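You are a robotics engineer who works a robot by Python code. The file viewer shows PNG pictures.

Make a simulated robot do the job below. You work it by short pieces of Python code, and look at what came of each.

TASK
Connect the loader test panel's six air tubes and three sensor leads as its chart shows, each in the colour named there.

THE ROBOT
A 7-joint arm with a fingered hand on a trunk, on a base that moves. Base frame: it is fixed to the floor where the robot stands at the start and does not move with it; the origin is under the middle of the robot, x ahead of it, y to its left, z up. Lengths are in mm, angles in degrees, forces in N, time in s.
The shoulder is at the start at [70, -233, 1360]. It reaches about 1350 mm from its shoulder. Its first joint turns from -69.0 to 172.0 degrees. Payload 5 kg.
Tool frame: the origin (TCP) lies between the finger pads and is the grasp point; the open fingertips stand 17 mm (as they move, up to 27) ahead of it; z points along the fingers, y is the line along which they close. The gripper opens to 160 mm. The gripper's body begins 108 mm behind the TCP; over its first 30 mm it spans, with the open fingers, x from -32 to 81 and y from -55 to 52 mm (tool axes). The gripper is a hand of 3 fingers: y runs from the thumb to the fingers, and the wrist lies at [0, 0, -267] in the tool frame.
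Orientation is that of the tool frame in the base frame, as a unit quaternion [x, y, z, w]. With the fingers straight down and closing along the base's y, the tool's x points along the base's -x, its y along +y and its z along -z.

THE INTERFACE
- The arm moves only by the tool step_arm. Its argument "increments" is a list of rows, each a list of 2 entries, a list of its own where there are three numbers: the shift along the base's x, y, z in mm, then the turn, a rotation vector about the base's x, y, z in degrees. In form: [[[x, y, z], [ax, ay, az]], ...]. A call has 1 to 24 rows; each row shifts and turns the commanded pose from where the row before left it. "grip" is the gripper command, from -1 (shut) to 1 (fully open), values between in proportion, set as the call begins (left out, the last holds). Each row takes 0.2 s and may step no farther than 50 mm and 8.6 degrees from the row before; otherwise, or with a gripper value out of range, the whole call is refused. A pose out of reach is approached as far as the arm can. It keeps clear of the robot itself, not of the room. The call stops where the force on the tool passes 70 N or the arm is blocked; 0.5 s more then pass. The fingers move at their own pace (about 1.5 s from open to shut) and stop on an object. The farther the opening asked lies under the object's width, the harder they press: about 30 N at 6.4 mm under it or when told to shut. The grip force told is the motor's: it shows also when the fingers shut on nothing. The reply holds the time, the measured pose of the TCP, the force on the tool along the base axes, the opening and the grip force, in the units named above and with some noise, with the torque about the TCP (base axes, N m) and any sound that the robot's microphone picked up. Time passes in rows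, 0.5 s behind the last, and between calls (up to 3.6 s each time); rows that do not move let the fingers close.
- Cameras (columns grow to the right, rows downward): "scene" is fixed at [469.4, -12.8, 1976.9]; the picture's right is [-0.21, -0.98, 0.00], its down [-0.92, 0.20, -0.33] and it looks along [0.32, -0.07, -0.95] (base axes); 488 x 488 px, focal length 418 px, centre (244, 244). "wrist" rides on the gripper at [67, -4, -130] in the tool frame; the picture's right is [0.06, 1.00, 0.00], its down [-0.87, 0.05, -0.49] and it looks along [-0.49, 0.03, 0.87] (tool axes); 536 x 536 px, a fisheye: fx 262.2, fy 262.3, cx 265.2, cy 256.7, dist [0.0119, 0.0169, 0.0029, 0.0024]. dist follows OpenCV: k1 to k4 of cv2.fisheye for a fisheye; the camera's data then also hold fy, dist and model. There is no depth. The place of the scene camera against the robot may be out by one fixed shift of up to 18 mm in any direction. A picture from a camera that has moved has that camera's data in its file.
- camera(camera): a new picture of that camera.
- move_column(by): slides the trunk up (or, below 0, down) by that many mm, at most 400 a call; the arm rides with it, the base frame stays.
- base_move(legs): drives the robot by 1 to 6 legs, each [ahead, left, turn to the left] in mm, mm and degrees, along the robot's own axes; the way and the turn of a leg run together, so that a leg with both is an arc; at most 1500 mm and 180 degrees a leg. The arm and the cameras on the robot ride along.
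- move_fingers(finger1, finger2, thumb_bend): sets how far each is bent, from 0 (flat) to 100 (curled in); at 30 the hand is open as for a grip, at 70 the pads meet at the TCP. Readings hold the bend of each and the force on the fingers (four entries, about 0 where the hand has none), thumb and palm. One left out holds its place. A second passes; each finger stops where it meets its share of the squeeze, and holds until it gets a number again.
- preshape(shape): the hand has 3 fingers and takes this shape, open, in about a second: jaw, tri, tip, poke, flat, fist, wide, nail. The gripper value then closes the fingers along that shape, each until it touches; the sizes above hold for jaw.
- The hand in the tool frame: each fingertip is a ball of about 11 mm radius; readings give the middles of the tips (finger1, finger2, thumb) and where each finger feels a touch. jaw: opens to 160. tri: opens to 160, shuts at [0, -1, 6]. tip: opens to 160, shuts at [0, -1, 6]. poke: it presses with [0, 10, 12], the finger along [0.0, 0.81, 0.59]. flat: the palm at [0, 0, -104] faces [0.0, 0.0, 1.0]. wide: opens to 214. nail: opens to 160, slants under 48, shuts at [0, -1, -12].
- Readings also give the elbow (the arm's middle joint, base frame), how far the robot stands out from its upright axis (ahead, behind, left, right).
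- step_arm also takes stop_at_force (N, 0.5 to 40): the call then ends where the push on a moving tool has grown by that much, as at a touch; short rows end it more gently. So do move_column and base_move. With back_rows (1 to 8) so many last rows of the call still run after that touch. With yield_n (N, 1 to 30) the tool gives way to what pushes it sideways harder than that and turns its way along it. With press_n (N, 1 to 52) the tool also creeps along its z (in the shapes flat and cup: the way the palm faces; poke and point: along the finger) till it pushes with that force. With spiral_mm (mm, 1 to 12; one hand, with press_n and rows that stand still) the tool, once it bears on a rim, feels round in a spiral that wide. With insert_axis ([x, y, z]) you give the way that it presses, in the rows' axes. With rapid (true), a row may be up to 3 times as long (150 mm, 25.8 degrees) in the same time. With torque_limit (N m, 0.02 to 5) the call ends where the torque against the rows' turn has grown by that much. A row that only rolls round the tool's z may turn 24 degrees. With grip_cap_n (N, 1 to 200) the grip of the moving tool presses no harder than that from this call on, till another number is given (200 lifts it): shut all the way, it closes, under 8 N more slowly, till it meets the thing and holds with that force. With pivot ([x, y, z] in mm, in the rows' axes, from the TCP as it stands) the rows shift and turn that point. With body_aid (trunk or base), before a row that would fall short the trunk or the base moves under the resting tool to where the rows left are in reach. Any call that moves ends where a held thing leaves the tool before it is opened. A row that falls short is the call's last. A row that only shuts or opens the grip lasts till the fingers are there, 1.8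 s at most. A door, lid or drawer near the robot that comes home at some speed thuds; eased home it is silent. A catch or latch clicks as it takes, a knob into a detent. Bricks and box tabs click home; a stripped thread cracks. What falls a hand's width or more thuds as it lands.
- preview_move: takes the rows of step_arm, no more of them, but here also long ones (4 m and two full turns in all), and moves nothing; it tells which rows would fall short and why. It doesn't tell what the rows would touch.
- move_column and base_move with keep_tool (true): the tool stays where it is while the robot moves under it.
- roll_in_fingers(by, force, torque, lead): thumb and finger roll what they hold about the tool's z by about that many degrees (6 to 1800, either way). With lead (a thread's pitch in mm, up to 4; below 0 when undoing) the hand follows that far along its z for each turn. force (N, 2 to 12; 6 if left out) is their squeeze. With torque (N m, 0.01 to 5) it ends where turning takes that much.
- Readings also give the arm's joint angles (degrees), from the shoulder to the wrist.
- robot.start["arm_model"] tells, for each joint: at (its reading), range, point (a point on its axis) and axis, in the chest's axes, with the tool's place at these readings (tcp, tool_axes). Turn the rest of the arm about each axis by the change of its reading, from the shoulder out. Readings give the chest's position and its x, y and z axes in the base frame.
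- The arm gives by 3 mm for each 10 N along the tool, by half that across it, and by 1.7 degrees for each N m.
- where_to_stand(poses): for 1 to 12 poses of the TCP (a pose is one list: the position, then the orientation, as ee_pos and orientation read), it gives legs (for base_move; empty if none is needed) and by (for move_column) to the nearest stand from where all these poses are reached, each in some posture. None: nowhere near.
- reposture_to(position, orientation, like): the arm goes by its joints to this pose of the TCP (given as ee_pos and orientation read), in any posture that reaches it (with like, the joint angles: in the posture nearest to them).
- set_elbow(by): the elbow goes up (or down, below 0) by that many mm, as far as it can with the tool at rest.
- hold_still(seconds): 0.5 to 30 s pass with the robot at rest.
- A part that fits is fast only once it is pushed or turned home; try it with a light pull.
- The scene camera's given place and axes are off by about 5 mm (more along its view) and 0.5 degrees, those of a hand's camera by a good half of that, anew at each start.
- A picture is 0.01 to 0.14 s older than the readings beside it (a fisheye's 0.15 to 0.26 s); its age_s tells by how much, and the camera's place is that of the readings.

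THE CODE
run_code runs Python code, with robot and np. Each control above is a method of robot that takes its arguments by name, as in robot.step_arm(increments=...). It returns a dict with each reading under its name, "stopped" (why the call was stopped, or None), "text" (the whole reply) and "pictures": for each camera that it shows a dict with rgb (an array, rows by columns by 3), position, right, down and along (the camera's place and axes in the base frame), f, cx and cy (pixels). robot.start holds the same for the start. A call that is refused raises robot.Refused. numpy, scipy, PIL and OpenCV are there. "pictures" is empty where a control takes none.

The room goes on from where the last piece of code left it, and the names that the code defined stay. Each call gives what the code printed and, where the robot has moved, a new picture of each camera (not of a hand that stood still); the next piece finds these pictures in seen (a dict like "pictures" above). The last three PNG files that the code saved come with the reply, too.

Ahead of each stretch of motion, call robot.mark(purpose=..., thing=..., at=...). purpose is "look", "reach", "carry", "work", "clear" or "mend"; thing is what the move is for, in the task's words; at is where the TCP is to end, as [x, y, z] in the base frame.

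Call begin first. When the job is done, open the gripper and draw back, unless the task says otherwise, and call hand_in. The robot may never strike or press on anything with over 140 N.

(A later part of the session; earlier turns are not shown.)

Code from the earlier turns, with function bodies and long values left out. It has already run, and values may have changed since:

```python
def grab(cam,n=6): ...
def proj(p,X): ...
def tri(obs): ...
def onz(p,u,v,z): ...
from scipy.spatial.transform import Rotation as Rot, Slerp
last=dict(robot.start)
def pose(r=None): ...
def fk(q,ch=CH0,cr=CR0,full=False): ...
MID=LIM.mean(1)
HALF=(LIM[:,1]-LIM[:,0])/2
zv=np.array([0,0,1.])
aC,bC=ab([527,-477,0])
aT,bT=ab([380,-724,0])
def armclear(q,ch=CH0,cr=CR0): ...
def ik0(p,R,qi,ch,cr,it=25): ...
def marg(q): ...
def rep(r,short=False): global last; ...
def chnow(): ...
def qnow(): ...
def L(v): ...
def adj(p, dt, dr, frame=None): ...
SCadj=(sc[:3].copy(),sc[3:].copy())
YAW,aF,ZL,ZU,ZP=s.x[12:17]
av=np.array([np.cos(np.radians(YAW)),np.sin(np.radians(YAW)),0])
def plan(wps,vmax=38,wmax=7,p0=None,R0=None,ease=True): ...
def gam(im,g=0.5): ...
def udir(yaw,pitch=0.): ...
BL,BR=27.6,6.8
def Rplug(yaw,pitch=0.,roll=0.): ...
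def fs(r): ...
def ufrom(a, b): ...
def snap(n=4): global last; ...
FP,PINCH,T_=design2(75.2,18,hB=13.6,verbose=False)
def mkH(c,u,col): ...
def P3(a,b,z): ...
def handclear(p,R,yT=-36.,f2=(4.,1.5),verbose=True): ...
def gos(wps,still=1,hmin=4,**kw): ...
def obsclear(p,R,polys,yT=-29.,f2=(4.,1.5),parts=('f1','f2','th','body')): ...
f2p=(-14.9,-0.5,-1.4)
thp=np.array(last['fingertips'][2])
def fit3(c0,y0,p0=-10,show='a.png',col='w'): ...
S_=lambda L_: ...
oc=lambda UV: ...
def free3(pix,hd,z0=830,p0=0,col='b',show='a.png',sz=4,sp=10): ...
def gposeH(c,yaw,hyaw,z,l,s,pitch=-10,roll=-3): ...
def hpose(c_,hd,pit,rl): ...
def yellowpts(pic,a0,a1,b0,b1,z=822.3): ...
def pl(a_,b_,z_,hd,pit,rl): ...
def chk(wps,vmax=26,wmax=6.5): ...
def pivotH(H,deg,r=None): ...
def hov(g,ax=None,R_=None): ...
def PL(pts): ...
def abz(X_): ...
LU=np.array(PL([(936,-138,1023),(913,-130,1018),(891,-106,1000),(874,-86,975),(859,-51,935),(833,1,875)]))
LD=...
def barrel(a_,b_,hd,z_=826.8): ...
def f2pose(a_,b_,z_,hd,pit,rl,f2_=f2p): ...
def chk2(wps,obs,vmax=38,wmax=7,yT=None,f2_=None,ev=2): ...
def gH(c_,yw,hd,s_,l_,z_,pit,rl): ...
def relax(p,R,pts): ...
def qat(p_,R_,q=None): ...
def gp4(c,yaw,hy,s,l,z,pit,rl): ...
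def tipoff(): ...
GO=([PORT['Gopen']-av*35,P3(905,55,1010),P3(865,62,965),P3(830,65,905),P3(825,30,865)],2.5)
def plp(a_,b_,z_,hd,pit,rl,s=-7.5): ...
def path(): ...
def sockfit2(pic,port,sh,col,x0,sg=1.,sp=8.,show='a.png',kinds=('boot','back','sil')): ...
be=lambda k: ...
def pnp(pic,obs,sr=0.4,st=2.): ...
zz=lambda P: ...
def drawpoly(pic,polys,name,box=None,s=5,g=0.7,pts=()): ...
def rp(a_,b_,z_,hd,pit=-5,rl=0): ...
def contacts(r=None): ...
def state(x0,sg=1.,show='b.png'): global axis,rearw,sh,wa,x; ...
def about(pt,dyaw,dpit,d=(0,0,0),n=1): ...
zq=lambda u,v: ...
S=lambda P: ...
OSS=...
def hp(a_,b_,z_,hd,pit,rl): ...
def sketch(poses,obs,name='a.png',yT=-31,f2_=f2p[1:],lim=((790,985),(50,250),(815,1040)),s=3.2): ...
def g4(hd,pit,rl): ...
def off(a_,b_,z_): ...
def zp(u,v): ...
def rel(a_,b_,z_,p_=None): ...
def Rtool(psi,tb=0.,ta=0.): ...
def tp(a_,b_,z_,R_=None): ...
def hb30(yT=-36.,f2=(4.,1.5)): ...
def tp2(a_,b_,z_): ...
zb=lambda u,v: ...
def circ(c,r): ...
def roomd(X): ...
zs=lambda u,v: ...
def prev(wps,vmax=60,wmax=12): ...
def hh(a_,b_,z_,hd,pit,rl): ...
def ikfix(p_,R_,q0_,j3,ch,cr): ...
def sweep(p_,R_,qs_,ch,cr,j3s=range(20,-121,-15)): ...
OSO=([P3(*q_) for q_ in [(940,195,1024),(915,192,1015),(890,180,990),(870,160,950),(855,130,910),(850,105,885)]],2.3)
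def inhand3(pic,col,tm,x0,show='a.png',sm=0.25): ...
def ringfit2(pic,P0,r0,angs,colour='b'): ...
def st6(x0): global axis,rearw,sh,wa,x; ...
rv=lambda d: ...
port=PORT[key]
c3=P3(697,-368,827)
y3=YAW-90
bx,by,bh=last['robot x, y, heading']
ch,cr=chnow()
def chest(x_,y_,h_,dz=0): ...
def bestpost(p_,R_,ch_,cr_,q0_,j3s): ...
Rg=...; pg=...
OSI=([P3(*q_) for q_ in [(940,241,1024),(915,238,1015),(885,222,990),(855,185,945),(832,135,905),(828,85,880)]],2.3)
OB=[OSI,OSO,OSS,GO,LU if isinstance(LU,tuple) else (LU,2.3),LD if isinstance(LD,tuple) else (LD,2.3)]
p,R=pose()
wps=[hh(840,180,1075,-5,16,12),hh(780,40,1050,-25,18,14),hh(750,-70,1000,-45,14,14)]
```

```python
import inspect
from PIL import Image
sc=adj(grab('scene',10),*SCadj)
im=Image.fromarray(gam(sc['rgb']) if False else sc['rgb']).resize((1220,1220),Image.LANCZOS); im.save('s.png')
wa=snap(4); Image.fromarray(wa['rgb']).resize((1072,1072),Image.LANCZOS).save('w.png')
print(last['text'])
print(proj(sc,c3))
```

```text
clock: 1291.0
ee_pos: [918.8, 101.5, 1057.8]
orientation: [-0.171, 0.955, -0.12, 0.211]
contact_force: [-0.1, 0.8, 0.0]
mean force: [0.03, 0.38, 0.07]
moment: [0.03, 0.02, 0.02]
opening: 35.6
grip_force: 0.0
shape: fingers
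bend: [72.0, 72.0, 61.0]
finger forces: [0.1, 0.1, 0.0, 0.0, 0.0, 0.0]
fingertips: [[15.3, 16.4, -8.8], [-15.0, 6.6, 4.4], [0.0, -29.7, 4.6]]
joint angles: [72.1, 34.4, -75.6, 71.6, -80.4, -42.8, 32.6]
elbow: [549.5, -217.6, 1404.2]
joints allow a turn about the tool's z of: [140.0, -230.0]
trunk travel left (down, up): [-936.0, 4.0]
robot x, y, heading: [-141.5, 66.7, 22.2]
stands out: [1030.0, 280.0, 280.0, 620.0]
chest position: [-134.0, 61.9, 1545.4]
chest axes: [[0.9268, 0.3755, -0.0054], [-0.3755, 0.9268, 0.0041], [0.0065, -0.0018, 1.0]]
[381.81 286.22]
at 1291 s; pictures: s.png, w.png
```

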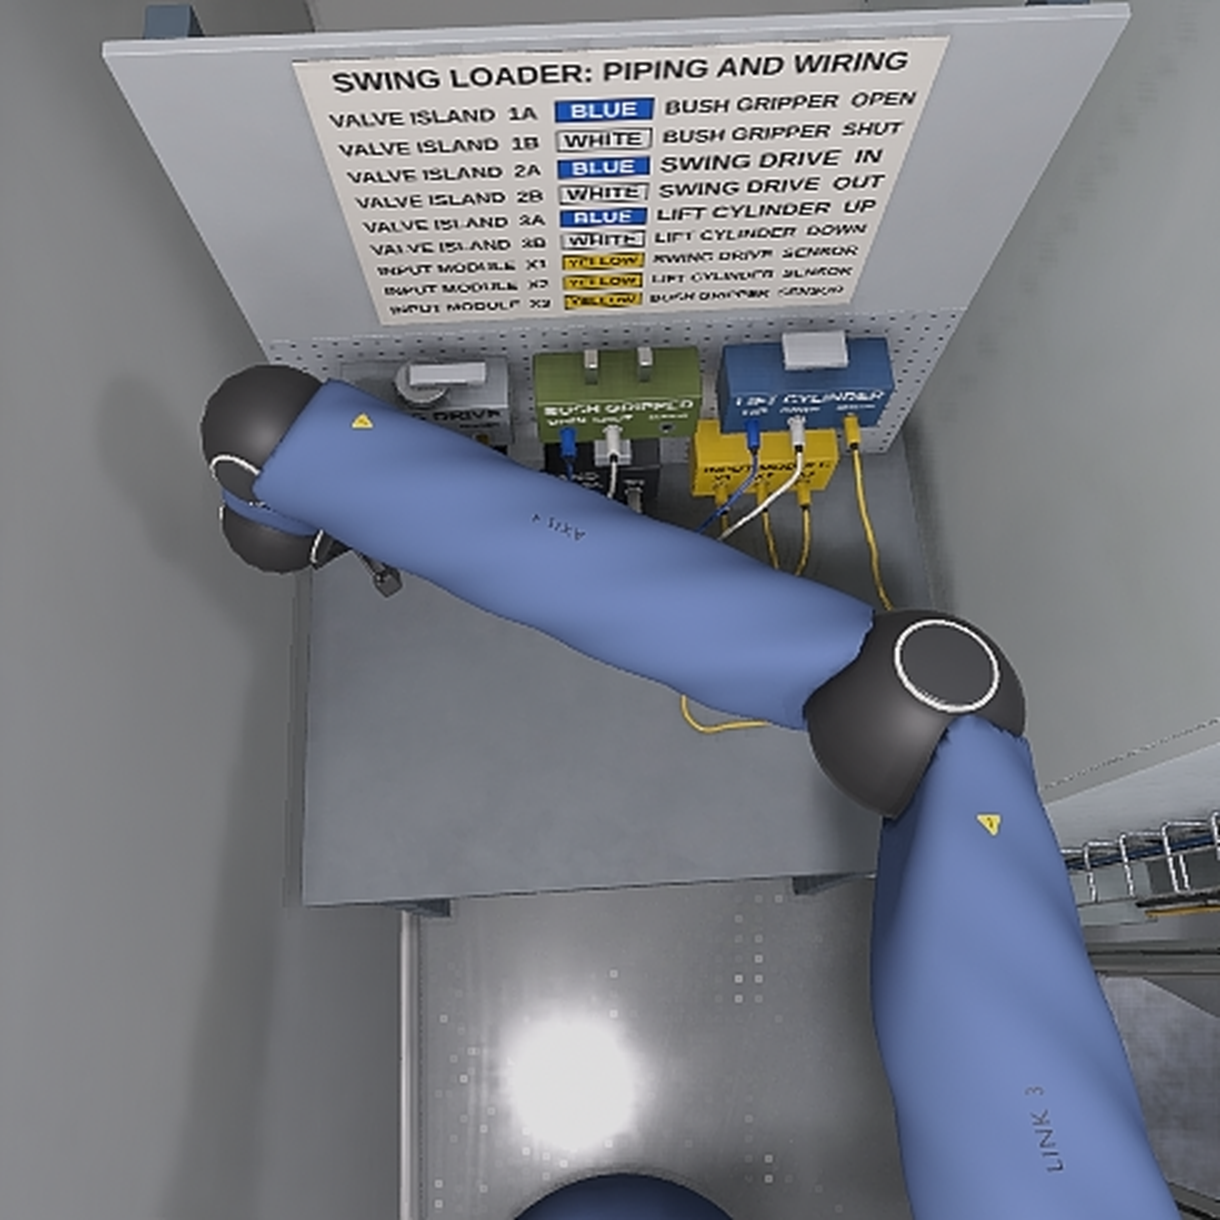

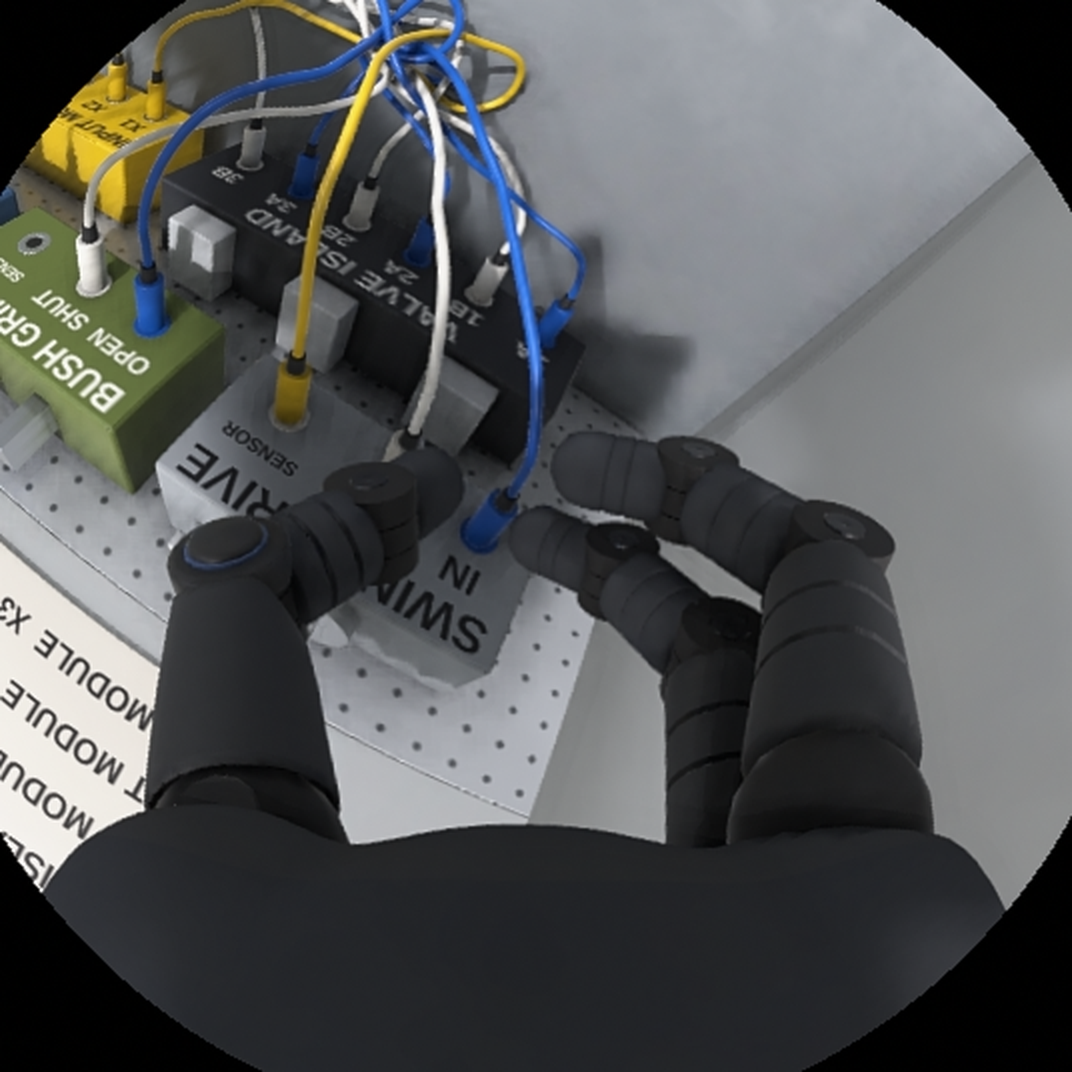

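```python
print(bx,by,bh,ch,chnow()[0])
ch,cr=chnow(); bx,by,bh=last['robot x, y, heading']
print(MID-HALF,MID+HALF)
def simpath(wps,q,chh,crr,p0=None,R0=None,ev=3,obs=None,yT=-29.7,f2_=(6.6,4.4)):
    rows,X,Q=plan(wps,38,7,p0,R0)
    for i,(x_,r_) in enumerate(zip(X,Q)):
        q,e,_=ik0(x_,r_.as_matrix(),q,chh,crr)
        if i%ev==0 or i==len(X)-1: print('  ',i,abz(x_).round(),q.round(),'marg %.0f clear %.0f'%(marg(q),armclear(q,chh,crr)),'hc',handclear(x_,r_.as_matrix(),yT,f2_,False),obsclear(x_,r_.as_matrix(),obs,yT,f2_) if obs else '')
    return q
for W in [hh(830,160,1075,-5,16,12),hh(820,150,1075,-5,24,12),hh(830,170,1080,5,20,14),hh(810,130,1075,-10,28,14)]:
    print('---'); q=simpath([W],qnow(),ch,cr,obs=OB)
    for t in np.linspace(0,1,5)[1:]:
        c2,r2=chest(bx+(-232-bx)*t,by+(78-by)*t,bh+(40-bh)*t); q,e,_=ik0(W[0],W[1],q,c2,r2); print('   base',t,q.round(),'marg %.0f clear %.0f'%(marg(q),armclear(q,c2,r2)))
```

```text
-141.5 66.7 22.2 [-134.    61.9 1545.4] [-134.    61.9 1545.4]
[ -66.  -23. -147.    2.  -84. -115. -172.] [170. 147. 147. 144.  84. 115. 172.]
---
   0 [ 894.  236. 1057.] [ 72.  34. -76.  71. -80. -42.  31.] marg 4 clear 50 hc 52.7 [29.5, 33.2, 72.3, 148.4, 273.4, 300.7]
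   3 [ 842.  180. 1064.] [ 69.  43. -75.  88. -81. -47.  44.] marg 3 clear 103 hc 105.8 [73.7, 63.3, 65.8, 107.8, 224.0, 253.6]
   5 [ 819.  154. 1066.] [ 67.  46. -75.  94. -82. -49.  49.] marg 2 clear 72 hc 129.2 [97.9, 84.7, 78.4, 102.4, 207.0, 238.0]
   base 0.25 [ 66.  52. -74.  94. -79. -48.  47.] marg 5 clear 76
   base 0.5 [ 65.  57. -73.  93. -77. -47.  45.] marg 7 clear 83
   base 0.75 [ 64.  63. -72.  93. -74. -45.  43.] marg 10 clear 92
   base 1.0 [ 62.  69. -72.  92. -70. -43.  41.] marg 14 clear 104
---
   0 [ 894.  236. 1057.] [ 72.  34. -76.  71. -80. -42.  31.] marg 4 clear 50 hc 52.7 [29.5, 33.2, 72.3, 148.4, 273.4, 300.7]
   3 [ 848.  186. 1062.] [ 69.  42. -76.  88. -80. -51.  43.] marg 4 clear 105 hc 98.9 [66.8, 58.1, 62.9, 110.6, 229.4, 258.7]
   6 [ 810.  144. 1065.] [ 66.  48. -78.  99. -80. -58.  52.] marg 4 clear 60 hc 137.9 [107.4, 94.1, 86.2, 102.2, 201.1, 233.0]
   base 0.25 [ 65.  53. -77.  99. -76. -57.  50.] marg 8 clear 64
   base 0.5 [ 64.  59. -76.  98. -73. -56.  47.] marg 11 clear 70
   base 0.75 [ 63.  65. -76.  98. -69. -54.  45.] marg 15 clear 80
   base 1.0 [ 62.  70. -76.  97. -65. -51.  43.] marg 19 clear 92
---
   0 [ 894.  236. 1057.] [ 72.  34. -76.  71. -80. -42.  31.] marg 4 clear 50 hc 52.7 [29.5, 33.2, 72.3, 148.4, 273.4, 300.7]
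   3 [ 843.  185. 1066.] [ 67.  46. -75.  92. -72. -48.  33.] marg 12 clear 72 hc 100.9 [74.3, 66.5, 66.5, 113.7, 232.4, 261.8]
   5 [ 821.  163. 1070.] [ 65.  51. -75.  99. -67. -50.  32.] marg 17 clear 31 hc 122.2 [97.4, 86.9, 77.8, 107.9, 218.2, 249.0]
   base 0.25 [ 64.  57. -75.  99. -64. -48.  30.] marg 20 clear 39
   base 0.5 [ 63.  62. -74.  98. -61. -46.  29.] marg 23 clear 49
   base 0.75 [ 62.  68. -74.  98. -58. -44.  27.] marg 26 clear 62
   base 1.0 [ 60.  73. -74.  97. -55. -42.  26.] marg 29 clear 77
---
   0 [ 894.  236. 1057.] [ 72.  34. -76.  71. -80. -42.  31.] marg 4 clear 50 hc 52.7 [29.5, 33.2, 72.3, 148.4, 273.4, 300.7]
   3 [ 843.  176. 1061.] [ 68.  43. -77.  90. -80. -53.  48.] marg 4 clear 102 hc 105.3 [73.5, 62.2, 63.9, 103.9, 220.5, 250.5]
   6 [ 801.  125. 1064.] [ 65.  48. -79. 101. -83. -64.  62.] marg 1 clear 56 hc 147.7 [121.9, 106.4, 90.7, 101.7, 188.6, 222.2]
   base 0.25 [ 64.  54. -78. 101. -79. -62.  59.] marg 5 clear 59
   base 0.5 [ 63.  60. -78. 101. -75. -61.  56.] marg 9 clear 65
   base 0.75 [ 62.  66. -78. 101. -70. -59.  53.] marg 14 clear 74
   base 1.0 [ 61.  71. -78. 100. -65. -57.  50.] marg 19 clear 87
at 1291 s; pictures: none, as the robot has not moved
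```

```python
W=hh(825,155,1078,-2,22,13)
q=simpath([W],qnow(),ch,cr,obs=OB)
robot.mark(purpose='reach',thing='free plug of the yellow X3 sensor lead',at=L(P3(697,-360,840)))
r=gos([W],still=0)
print(last['robot x, y, heading'])
```

```text
0 [ 894.  236. 1057.] [ 72.  34. -76.  71. -80. -42.  31.] marg 4 clear 50 hc 52.7 [29.5, 33.2, 72.3, 148.4, 273.4, 300.7]
   3 [ 851.  189. 1063.] [ 68.  43. -76.  88. -78. -49.  40.] marg 6 clear 103 hc 95.2 [66.0, 57.9, 62.6, 112.5, 232.7, 262.1]
   6 [ 815.  149. 1068.] [ 66.  49. -76.  99. -75. -55.  45.] marg 9 clear 46 hc 131.1 [104.9, 91.6, 83.0, 102.3, 205.9, 237.9]
sim end q [ 66.  49. -76.  99. -75. -55.  45.] min margin 4 min clear 46 rows 6
   hand clear start 53 min 61 end 131
ee_pos [829.7, 28.2, 1070.5] | contact_force [1.2, -0.8, -0.2] | moment [0.03, -0.01, -0.01] | opening 35.6 | grip_force 0.1 | joint angles [72.3, 49.1, -84.7, 100.0, -74.4, -52.4, 48.6] | elbow [507.0, -353.4, 1424.4]  
     ["joints allow a turn about the tool's z of: [130.0, -240.0]"]
[-141.5, 66.7, 22.2]
at 1293 s; pictures: scene, wrist
```

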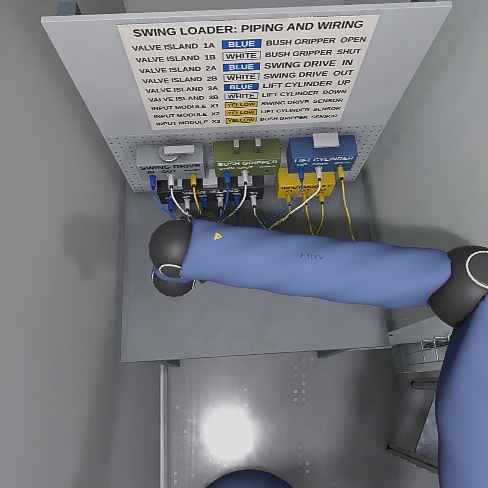

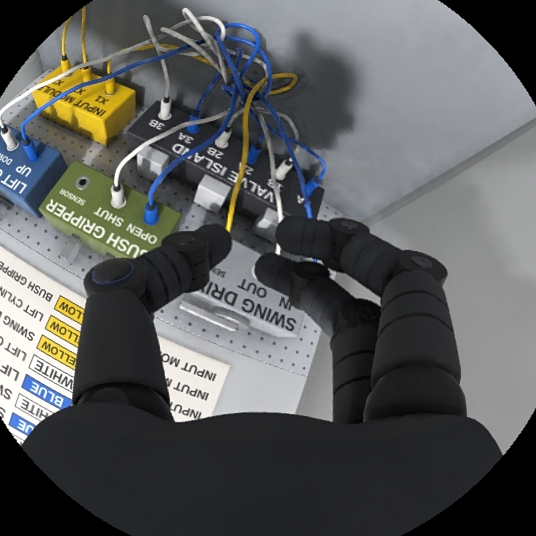

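```python
ch,cr=chnow(); bx,by,bh=last['robot x, y, heading']
p,R=pose(); q=qnow()
for t in np.linspace(0,1,5):
    c2,r2=chest(bx+(-232-bx)*t,by+(78-by)*t,bh+(40-bh)*t); q,e,_=ik0(p,R,q,c2,r2); print('   base',t,q.round(),'marg %.0f clear %.0f'%(marg(q),armclear(q,c2,r2)),abz(fk(q,c2,r2,True)[2][3]).round())
pg,Rg=gp4(c3,y3,y3,-7,18,830.5,6,4)
wps=[hh(770,20,1050,-28,18,12),hh(730,-140,980,-58,12,8),hh(712,-290,905,-84,8,4),(pg+zv*20,Rg)]
q2=simpath(wps,q,c2,r2,obs=OB,ev=2)
sweep(pg,Rg,q2,c2,r2,range(-30,-121,-15))
```

```text
base 0.0 [ 72.  49. -85.  99. -73. -52.  47.] marg 11 clear 47 [ 558. -278. 1421.]
   base 0.25 [ 71.  55. -84.  99. -70. -51.  45.] marg 14 clear 53 [ 546. -276. 1431.]
   base 0.5 [ 71.  61. -84.  99. -67. -49.  43.] marg 17 clear 61 [ 532. -273. 1442.]
   base 0.75 [ 70.  66. -84.  98. -64. -48.  41.] marg 20 clear 71 [ 518. -268. 1454.]
   base 1.0 [ 69.  72. -84.  97. -61. -46.  39.] marg 23 clear 85 [ 502. -262. 1468.]
   0 [ 817.  150. 1070.] [ 69.  72. -84.  97. -61. -46.  39.] marg 23 clear 85 hc 129.9 [105.6, 92.4, 84.1, 103.3, 207.9, 240.3]
   2 [ 793.  103. 1063.] [ 68.  73. -84.  99. -71. -47.  54.] marg 13 clear 81 hc 155.2 [134.3, 118.7, 92.8, 100.2, 174.0, 210.0]
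   4 [ 766.   42. 1048.] [ 67.  73. -84. 100. -80. -45.  71.] marg 4 clear 77 hc 181.2 [157.0, 155.4, 114.3, 106.3, 143.1, 176.8]
   6 [ 746.  -19. 1027.] [ 66.  75. -84.  98. -86. -41.  84.] marg -2 clear 71 hc 202.1 [167.1, 175.3, 134.8, 124.9, 123.0, 150.9]
   8 [729. -80. 999.] [ 64.  76. -85.  95. -87. -36.  92.] marg -3 clear 66 hc 211.1 [166.9, 185.7, 145.0, 136.3, 116.1, 127.9]
   10 [ 717. -141.  969.] [ 61.  78. -86.  90. -86. -29.  97.] marg -2 clear 63 hc 199.1 [183.0, 206.2, 168.8, 154.3, 107.0, 117.5]
   12 [ 708. -203.  940.] [ 58.  79. -86.  85. -83. -23. 100.] marg 1 clear 62 hc 145.0 [223.4, 248.1, 209.7, 181.2, 121.1, 110.5]
   14 [ 704. -264.  908.] [ 55.  80. -87.  77. -80. -15. 101.] marg 4 clear 58 hc 89.3 [277.2, 301.7, 262.0, 227.0, 149.8, 130.1]
   16 [ 705. -320.  869.] [ 51.  79. -89.  69. -74.  -9. 100.] marg 10 clear 47 hc 36.2 [318.9, 342.0, 303.3, 267.9, 154.2, 141.8]
   18 [ 708. -349.  845.] [ 48.  79. -90.  65. -70.  -5.  98.] marg 14 clear 38 hc 8.4 [336.3, 355.6, 319.6, 286.3, 154.6, 136.0]
   [10.0, 71.0, -30.0, 58.0, -81.0, -25.0, 88.0] marg 3 clear 27 elbow [359.0, -419.0, 1347.0]
   [17.0, 74.0, -45.0, 60.0, -78.0, -18.0, 91.0] marg 6 clear 29 elbow [374.0, -416.0, 1374.0]
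   [26.0, 76.0, -60.0, 61.0, -75.0, -13.0, 93.0] marg 9 clear 33 elbow [387.0, -410.0, 1395.0]
   [36.0, 77.0, -75.0, 62.0, -72.0, -8.0, 96.0] marg 12 clear 38 elbow [398.0, -403.0, 1412.0]
   [47.0, 77.0, -90.0, 62.0, -69.0, -5.0, 98.0] marg 15 clear 44 elbow [409.0, -395.0, 1428.0]
   [57.0, 77.0, -105.0, 63.0, -66.0, -1.0, 100.0] marg 18 clear 52 elbow [420.0, -385.0, 1442.0]
   [67.0, 76.0, -120.0, 64.0, -62.0, 3.0, 103.0] marg 22 clear 59 elbow [431.0, -374.0, 1457.0]
at 1293 s; pictures: none, as the robot has not moved
```

```python
dx,dy=-232-bx,78-by; th_=np.radians(bh+(40-bh)/2)
leg=[dx*np.cos(th_)+dy*np.sin(th_),-dx*np.sin(th_)+dy*np.cos(th_),40-bh]; print(leg)
r=rep(robot.base_move(legs=[L(leg)],keep_tool=True)); print(last['robot x, y, heading'],last['trunk travel left (down, up)'])
ch,cr=chnow(); bx,by,bh=last['robot x, y, heading']
for wps in ([hh(770,20,1050,-25,8,12),hh(730,-140,980,-55,0,8),hh(712,-290,905,-84,4,4),(pg+zv*20,Rg)],
            [hh(770,20,1050,-15,14,12),hh(730,-140,985,-40,6,8),hh(712,-280,915,-78,4,4),(pg+zv*20,Rg)],
            [hh(770,20,1050,-20,12,0),hh(730,-140,985,-50,4,-4),hh(712,-280,915,-80,4,0),(pg+zv*20,Rg)],
            [hh(770,20,1050,-20,12,20),hh(730,-140,985,-50,4,20),hh(712,-280,915,-80,4,10),(pg+zv*20,Rg)]):
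    print('--'); simpath(wps,qnow(),ch,cr,obs=OB,ev=3)
```

```text
[np.float64(-71.65534454013665), np.float64(56.42208431841479), 17.8]
ee_pos [831.1, 18.6, 1069.4] | contact_force [-0.2, 0.3, -0.5] | moment [-0.01, 0.02, -0.02] | opening 35.4 | grip_force 0.1 | joint angles [68.8, 72.0, -83.8, 98.1, -61.5, -46.6, 39.4] | elbow [451.1, -338.5, 1468.9]  
[-234.4, 79.0, 39.1] [-932.0, 8.0]
--
   0 [ 819.  140. 1069.] [ 68.  72. -84.  97. -60. -46.  38.] marg 24 clear 80 hc 127.4 [108.4, 92.8, 82.8, 96.2, 200.0, 234.0]
   3 [ 779.   70. 1056.] [ 68.  74. -82.  98. -74. -40.  58.] marg 10 clear 70 hc 169.3 [151.6, 141.0, 103.8, 101.6, 154.2, 192.2]
   6 [ 744.  -19. 1030.] [ 66.  77. -82.  97. -80. -30.  72.] marg 4 clear 60 hc 203.9 [177.3, 185.6, 140.3, 127.8, 124.2, 150.1]
   9 [ 721. -111.  986.] [ 62.  81. -84.  92. -79. -22.  83.] marg 5 clear 60 hc 210.3 [184.1, 204.6, 165.3, 152.6, 115.9, 126.0]
   12 [ 708. -204.  941.] [ 58.  82. -86.  85. -78. -16.  93.] marg 6 clear 56 hc 135.4 [228.6, 252.9, 215.2, 187.6, 122.9, 111.9]
   15 [ 704. -293.  890.] [ 53.  80. -88.  73. -75.  -9.  99.] marg 9 clear 47 hc 62.5 [306.0, 330.2, 290.9, 254.1, 164.2, 143.4]
   18 [ 708. -349.  845.] [ 49.  78. -91.  64. -70.  -5.  98.] marg 14 clear 37 hc 8.4 [336.3, 355.6, 319.6, 286.3, 154.6, 136.0]
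--
   0 [ 819.  140. 1069.] [ 68.  72. -84.  97. -60. -46.  38.] marg 24 clear 80 hc 127.4 [108.4, 92.8, 82.8, 96.2, 200.0, 234.0]
   3 [ 777.   63. 1054.] [ 67.  76. -84. 101. -68. -43.  51.] marg 16 clear 62 hc 171.1 [153.8, 145.1, 105.4, 101.6, 148.7, 186.0]
   6 [ 741.  -34. 1024.] [ 65.  81. -85. 102. -73. -37.  63.] marg 11 clear 59 hc 206.6 [181.7, 196.5, 150.8, 136.7, 120.7, 141.1]
   9 [ 718. -130.  983.] [ 62.  83. -86.  98. -75. -30.  74.] marg 9 clear 66 hc 193.1 [200.2, 222.9, 184.7, 173.5, 126.6, 130.5]
   12 [ 707. -200.  950.] [ 59.  83. -88.  90. -76. -23.  86.] marg 8 clear 59 hc 134.1 [228.7, 253.5, 215.6, 190.5, 127.6, 121.5]
   15 [ 702. -265.  913.] [ 56.  82. -89.  79. -76. -13.  95.] marg 8 clear 50 hc 83.8 [278.5, 303.2, 263.5, 229.4, 154.9, 135.6]
   18 [ 707. -339.  854.] [ 51.  79. -92.  67. -71.  -6.  98.] marg 13 clear 38 hc 17.8 [332.8, 352.9, 316.2, 281.9, 155.8, 139.3]
   19 [ 708. -349.  845.] [ 50.  78. -92.  65. -70.  -5.  98.] marg 14 clear 37 hc 8.4 [336.3, 355.6, 319.6, 286.3, 154.6, 136.0]
--
   0 [ 819.  140. 1069.] [ 68.  72. -84.  97. -60. -46.  38.] marg 24 clear 80 hc 127.4 [108.4, 92.8, 82.8, 96.2, 200.0, 234.0]
   3 [ 778.   66. 1056.] [ 69.  70. -83.  96. -82. -42.  59.] marg 2 clear 89 hc 170.2 [150.0, 140.6, 104.0, 101.2, 154.9, 191.8]
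   6 [ 743.  -26. 1030.] [ 68.  71. -84.  92. -93. -33.  73.] marg -9 clear 85 hc 205.7 [171.9, 178.7, 134.1, 127.1, 122.9, 150.2]
   9 [ 719. -120.  988.] [ 64.  74. -84.  85. -92. -23.  80.] marg -8 clear 69 hc 206.8 [180.8, 202.8, 164.3, 153.3, 114.6, 125.9]
   12 [ 706. -208.  946.] [ 59.  78. -85.  79. -86. -16.  89.] marg -2 clear 62 hc 135.6 [229.1, 253.9, 215.5, 187.4, 121.7, 112.3]
   15 [ 703. -293.  894.] [ 53.  79. -87.  71. -78.  -9.  95.] marg 6 clear 49 hc 61.8 [304.1, 328.5, 289.0, 252.6, 157.9, 138.6]
   18 [ 708. -349.  845.] [ 48.  78. -89.  64. -71.  -6.  98.] marg 13 clear 36 hc 8.4 [336.3, 355.6, 319.6, 286.3, 154.6, 136.0]
--
   0 [ 819.  140. 1069.] [ 68.  72. -84.  97. -60. -46.  38.] marg 24 clear 80 hc 127.4 [108.4, 92.8, 82.8, 96.2, 200.0, 234.0]
   3 [ 777.   63. 1054.] [ 66.  78. -83. 102. -63. -41.  52.] marg 21 clear 59 hc 171.4 [154.3, 145.7, 105.9, 101.9, 147.7, 185.5]
   6 [ 742.  -32. 1024.] [ 63.  84. -84. 104. -64. -36.  67.] marg 20 clear 68 hc 206.2 [183.1, 198.8, 152.7, 137.4, 120.7, 141.4]
   9 [ 719. -127.  981.] [ 60.  88. -87. 101. -63. -30.  82.] marg 21 clear 69 hc 191.6 [201.8, 223.2, 184.4, 171.7, 124.6, 129.1]
   12 [ 706. -210.  942.] [ 57.  86. -88.  93. -69. -23.  95.] marg 15 clear 56 hc 125.0 [239.3, 263.6, 226.1, 199.2, 132.8, 122.6]
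   15 [ 704. -291.  894.] [ 54.  83. -91.  79. -71. -13. 101.] marg 13 clear 40 hc 61.8 [304.5, 328.9, 289.2, 253.0, 172.8, 150.4]
   18 [ 708. -349.  845.] [ 51.  78. -93.  65. -70.  -5.  99.] marg 14 clear 38 hc 8.4 [336.3, 355.6, 319.6, 286.3, 154.6, 136.0]
at 1296 s; pictures: scene, wrist
```

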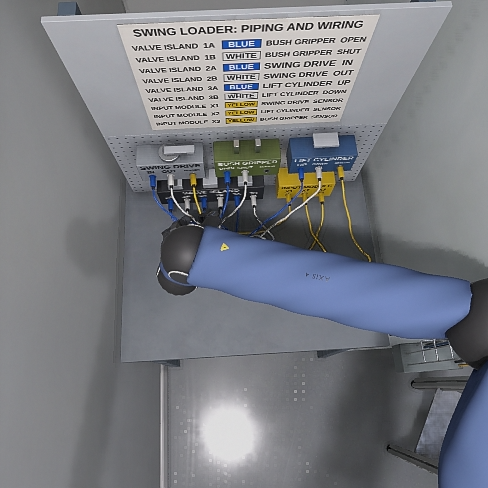

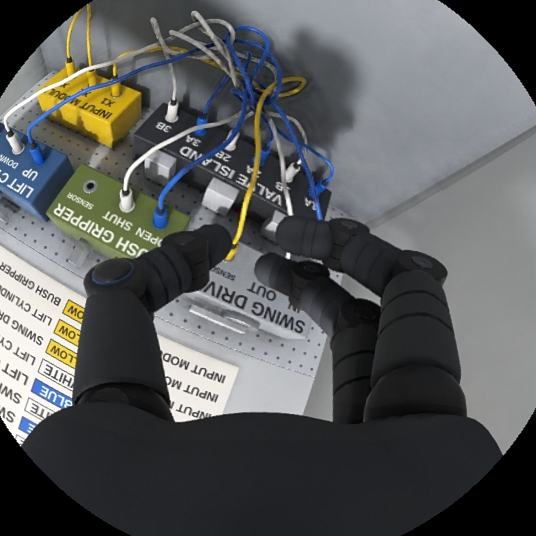

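```python
wps=[hh(770,20,1050,-20,12,18),hh(730,-140,985,-50,4,18),hh(712,-300,890,-84,4,8)]
r=gos(wps,still=2,stop_at_force=None) if False else gos(wps,still=2)
wa=snap(6); Image.fromarray(gam(wa['rgb'],0.8)).resize((1072,1072),Image.LANCZOS).save('w.png'); print(proj(wa,c3))
```

```text
sim end q [ 54.  82. -91.  77. -70. -12. 101.] min margin 14 min clear 42 rows 16
   hand clear start 127 min 65 end 65
ee_pos [655.5, -386.6, 883.8] | contact_force [0.2, 0.7, -0.3] | moment [-0.02, -0.04, 0.01] | opening 35.4 | grip_force 0.2 | joint angles [53.3, 82.4, -89.2, 78.9, -71.7, -12.9, 102.2] | elbow [390.4, -426.0, 1477.5]  
     ['mean force: [0.32, -0.09, 0.09]', "joints allow a turn about the tool's z of: [70.0, -270.0]"]
[224.58 242.15]
at 1300 s; pictures: scene, wrist, w.png
```

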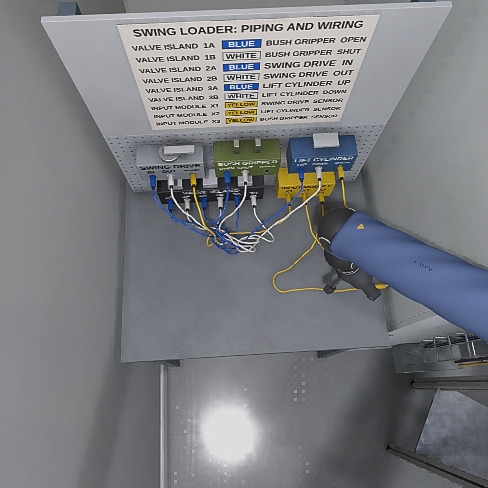

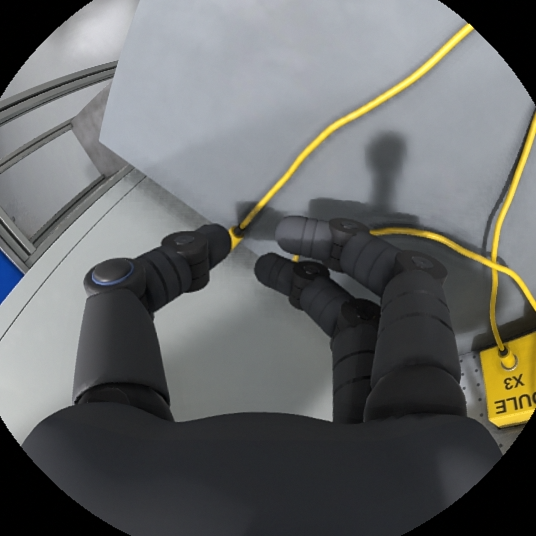

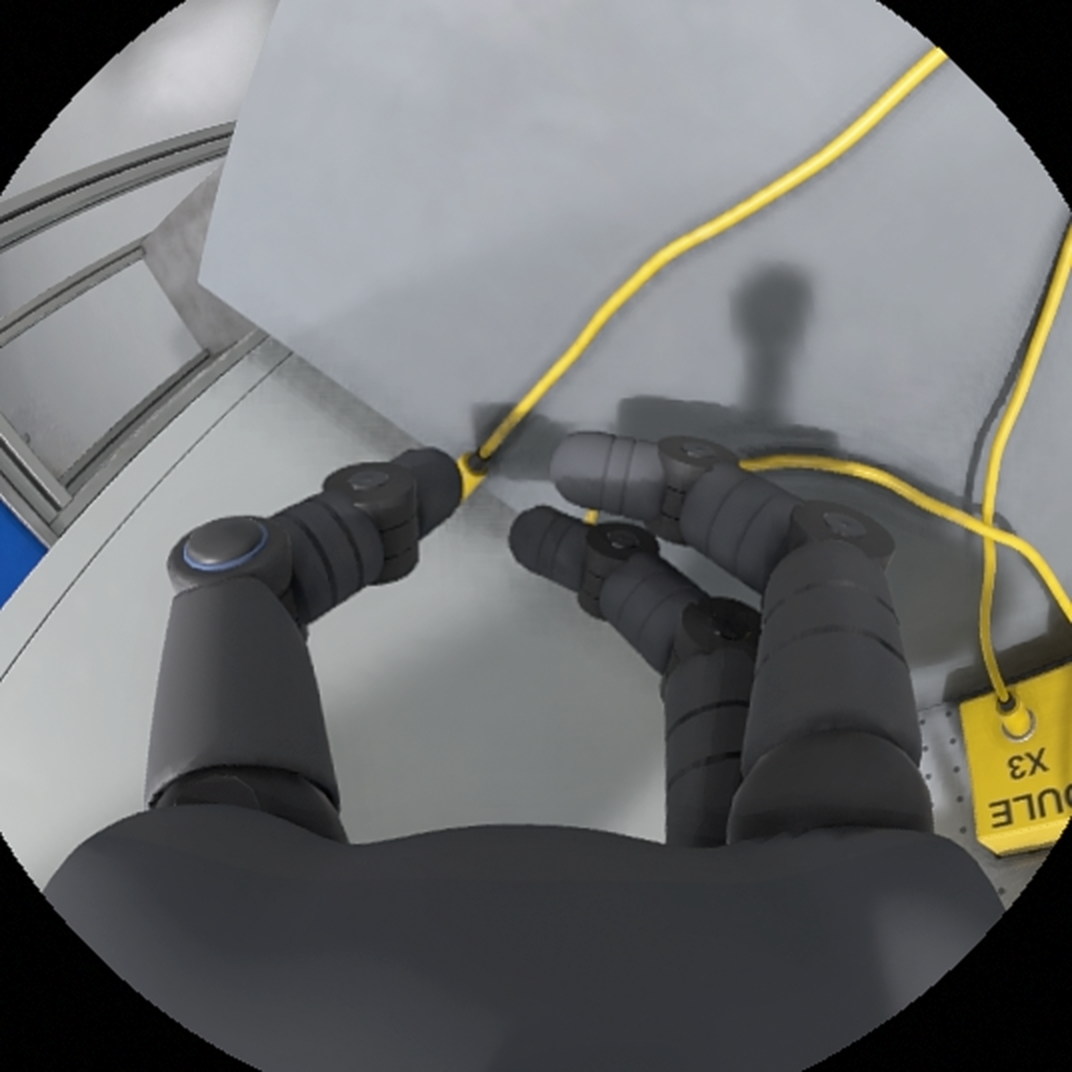

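```python
sc=adj(grab('scene',12),*SCadj)
drawpoly(sc,[], 's.png',box=(330,230,420,320),s=12,g=0.8,pts=[c3])
drawpoly(wa,[], 'w.png',box=(180,180,330,300),s=8,g=0.7,pts=[c3,c3-udir(y3)*BL/2])
print(abz(onz(wa,237,232,827)))
for uv in [(296,258),(372,232),(430,235),(505,270)]: print(uv,abz(onz(wa,*uv,823)).round())
for uv in [(100,141),(150,180),(200,218)]: print(uv,abz(onz(wa,*uv,820)).round())
```

```text
[ 698.9 -347.4  827. ]
(296, 258) [ 756. -334.  823.]
(372, 232) [ 775. -263.  823.]
(430, 235) [ 808. -227.  823.]
(505, 270) [ 892. -187.  823.]
(100, 141) [ 540. -363.  820.]
(150, 180) [ 605. -366.  820.]
(200, 218) [ 665. -368.  820.]
at 1300 s; pictures: s.png, w.png
```

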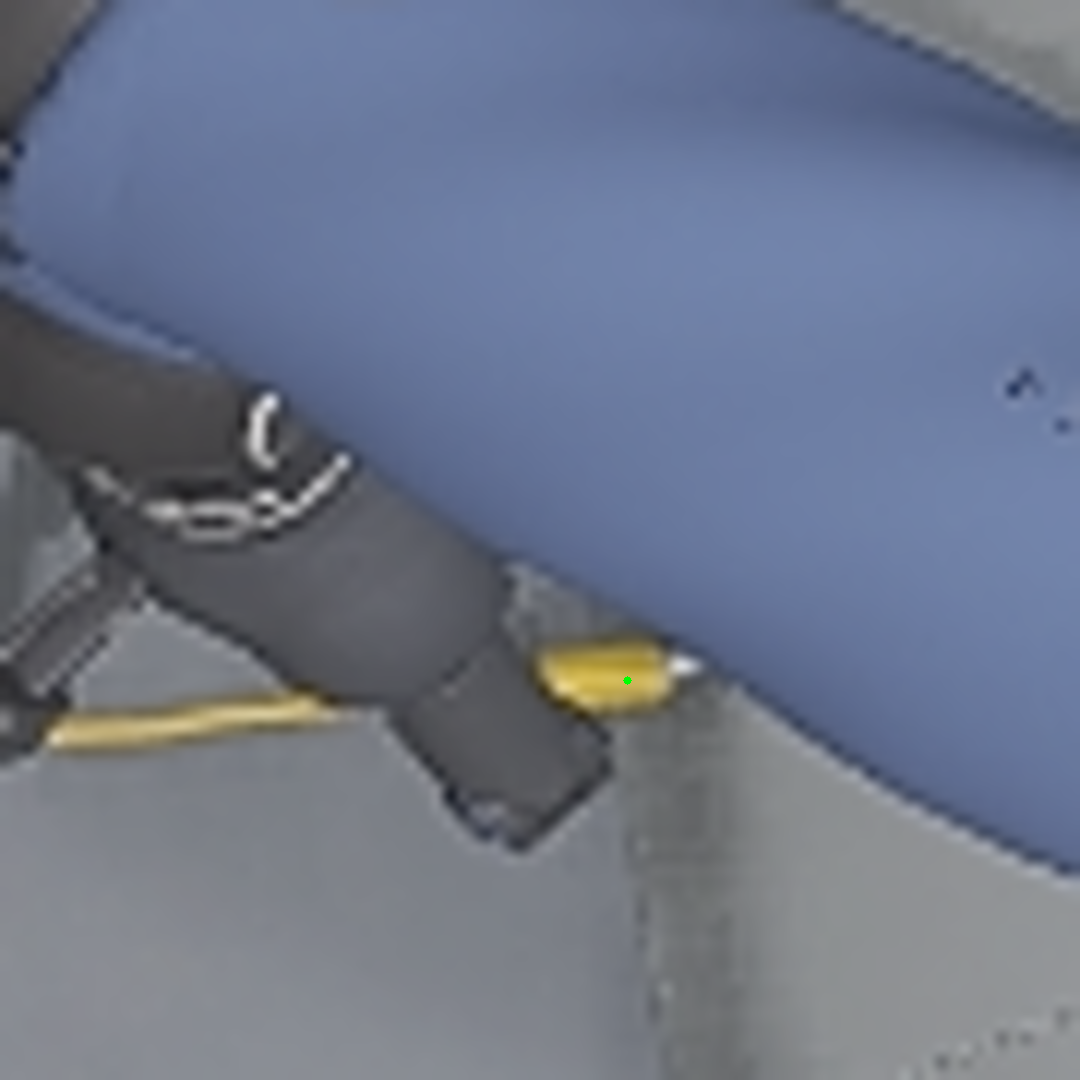

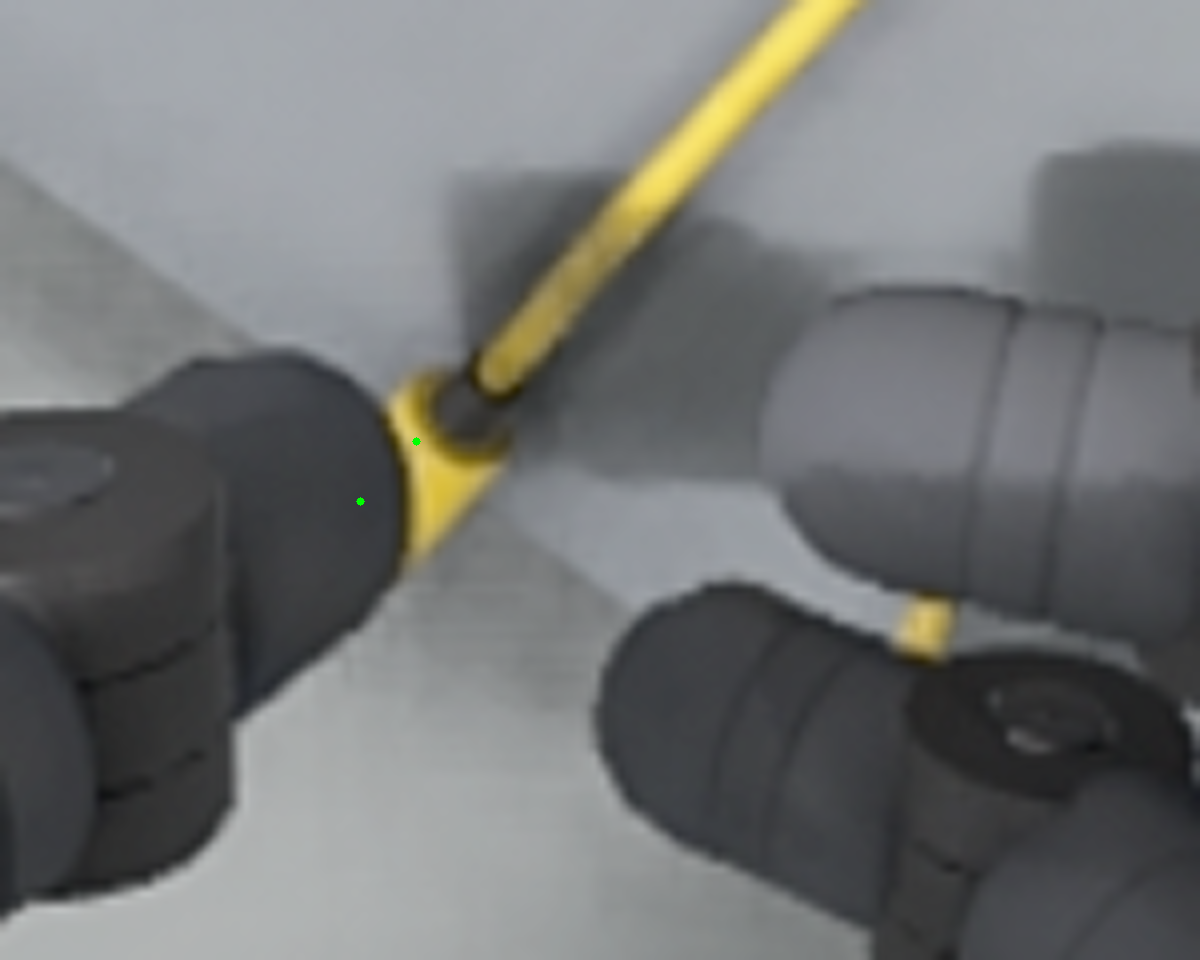

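```python
c3,y3,p3=fit3(P3(699.5,-362,827),YAW-88,-1,'a.png','y')
print(abz(tri([(wa,237,232),(sc,330+545/12-.5,230+675/12-.5)])[0]))
X2L=([P3(892,-187,850),P3(808,-227,824),P3(775,-263,824),P3(756,-334,824),P3(790,-345,850)],3)
for pit,rl in [(-7,-2),(-3,-2),(0,-2),(0,2),(4,0),(6,4)]:
    pg,Rg=gp4(c3,y3,y3,-7,18,830.5,pit,rl); print(pit,rl,end=' '); handclear(pg,Rg,-33,(4,1.5)); 
    q,e,_=ik0(pg,Rg,qnow(),*chnow()); print('    q',q.round(),'arm clear %.0f'%armclear(q,*chnow()),obsclear(pg,Rg,[X2L],-33,(4,1.5)),'tips',[abz(pg+Rg@np.array(t)).round().tolist() for t in [(15,16,-9),f2p,thp]])
print(bC,aC,aT,bT,f2p,thp)
```

```text
fit a,b 699.3 -358.9 heading -86.1 pitch -4.0 {'boot': 17, 'front': 0, 'back': 4, 'sil': 15} rms 0.32 f2 [-64.7  23.2  52.4] th [-60.3 -15.6  57. ] yaw off 2.3
[ 699.6 -349.3  825.2]
-7 -2    hand clear {'f1': 59.1, 'f2': 25.3, 'th': 5.1, 'body': 23.7}
    q [ 49.  77. -92.  58. -67.  10.  85.] arm clear 24 [4.8] tips [[714.0, -316.0, 831.0], [717.0, -351.0, 830.0], [662.0, -372.0, 842.0]]
-3 -2    hand clear {'f1': 59.2, 'f2': 24.4, 'th': 9.5, 'body': 32.6}
    q [ 49.  76. -92.  58. -69.   6.  87.] arm clear 35 [3.2] tips [[714.0, -316.0, 829.0], [717.0, -351.0, 830.0], [662.0, -371.0, 843.0]]
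0 -2    hand clear {'f1': 59.1, 'f2': 23.8, 'th': 12.8, 'body': 39.1}
    q [ 50.  75. -92.  58. -71.   3.  88.] arm clear 44 [0.1] tips [[714.0, -316.0, 827.0], [717.0, -351.0, 830.0], [662.0, -370.0, 844.0]]
0 2    hand clear {'f1': 59.1, 'f2': 23.8, 'th': 12.4, 'body': 38.4}
    q [ 49.  78. -92.  63. -66.   0.  92.] arm clear 32 [3.5] tips [[714.0, -316.0, 827.0], [717.0, -351.0, 830.0], [661.0, -370.0, 840.0]]
4 0    hand clear {'f1': 58.8, 'f2': 23.0, 'th': 15.1, 'body': 47.4}
    q [ 50.  75. -92.  60. -71.  -2.  92.] arm clear 50 [-2.3] tips [[714.0, -316.0, 825.0], [717.0, -351.0, 830.0], [662.0, -369.0, 843.0]]
6 4    hand clear {'f1': 58.7, 'f2': 22.7, 'th': 14.7, 'body': 50.8}
    q [ 49.  76. -92.  64. -68.  -7.  96.] arm clear 45 [-0.7] tips [[715.0, -316.0, 823.0], [717.0, -351.0, 830.0], [661.0, -369.0, 839.0]]
-394.8971467709545 591.0281240957652 481.6875992051216 -660.7216182114871 (-14.9, -0.5, -1.4) [ -1.  -57.9   4.6]
at 1300 s; pictures: a.png
```

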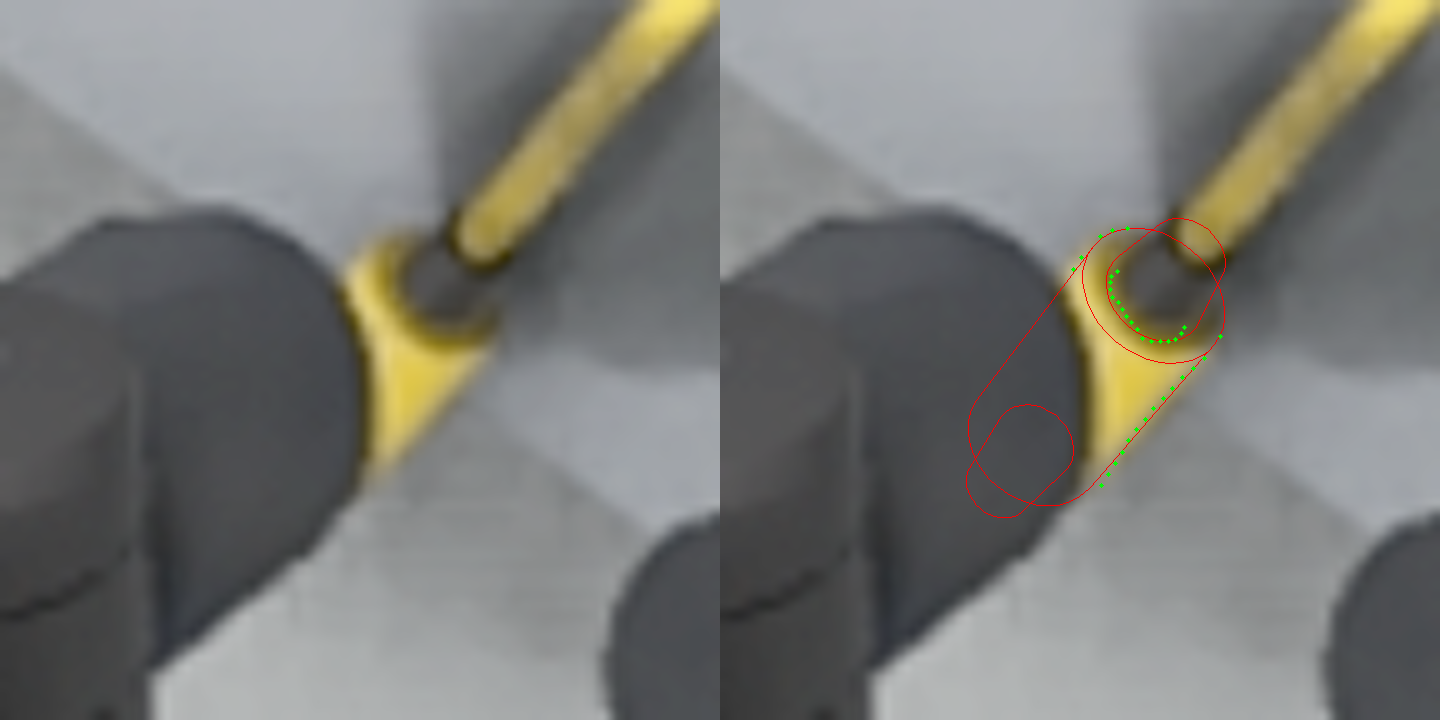

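```python
r=rep(robot.move_fingers(thumb_bend=59.5,finger2=75.4)); fs(r)
pg,Rg=gp4(c3,y3,y3,-7,18,830.5,-7,-2)
robot.mark(purpose='reach',thing='free plug of the yellow X3 sensor lead',at=L(pg))
r=gos([(pg+zv*16+udir(y3)*-3,Rg)],still=3,vmax=26,stop_at_force=6); fs(r)
wa=snap(8); c3,y3,p3=fit3(c3,y3,-2,'a.png','y')
```

```text
ee_pos [655.5, -386.7, 884.0] | contact_force [-0.4, 1.3, 0.3] | moment [-0.02, 0.0, -0.02] | opening 39.3 | grip_force 0.0 | joint angles [53.3, 82.4, -89.2, 78.9, -71.7, -13.0, 102.2] | elbow [385.9, -431.4, 1476.0]  
     ['mean force: [-0.06, 0.09, 0.0]']
   tips [[15.3, 16.4, -8.8], [-15.3, -0.9, -0.9], [-0.4, -33.1, 4.2]] [72.0, 75.0, 59.0] ff [0.1, 0.1, 0.0, 0.0, 0.0, 0.1] dist 35.8
sim end q [ 49.  78. -91.  60. -68.   9.  85.] min margin 13 min clear 20 rows 5
   hand clear start 67 min 8 end 8
ee_pos [650.0, -436.8, 846.1] | contact_force [1.0, 0.1, 0.2] | moment [0.0, 0.0, -0.01] | opening 39.3 | grip_force 0.0 | joint angles [49.0, 79.6, -89.8, 61.8, -68.4, 7.8, 86.4] | elbow [394.7, -416.8, 1450.4]  
     ['mean force: [0.36, -0.15, -0.25]', "joints allow a turn about the tool's z of: [90.0, -260.0]"]
   tips [[15.3, 16.4, -8.8], [-15.3, -0.9, -0.9], [-0.4, -33.1, 4.2]] [72.0, 75.0, 59.0] ff [0.1, 0.0, 0.0, 0.0, 0.0, 0.0] dist 35.8
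   fit a,b 698.0 -361.8 heading -86.1 pitch -0.1 {'boot': 17, 'front': 17, 'back': 6, 'sil': 25} rms 0.28 f2 [-10.3  18.7  19. ] th [ -6.6 -16.7  23.3] yaw off -0.1
at 1304 s; pictures: scene, wrist, a.png
```

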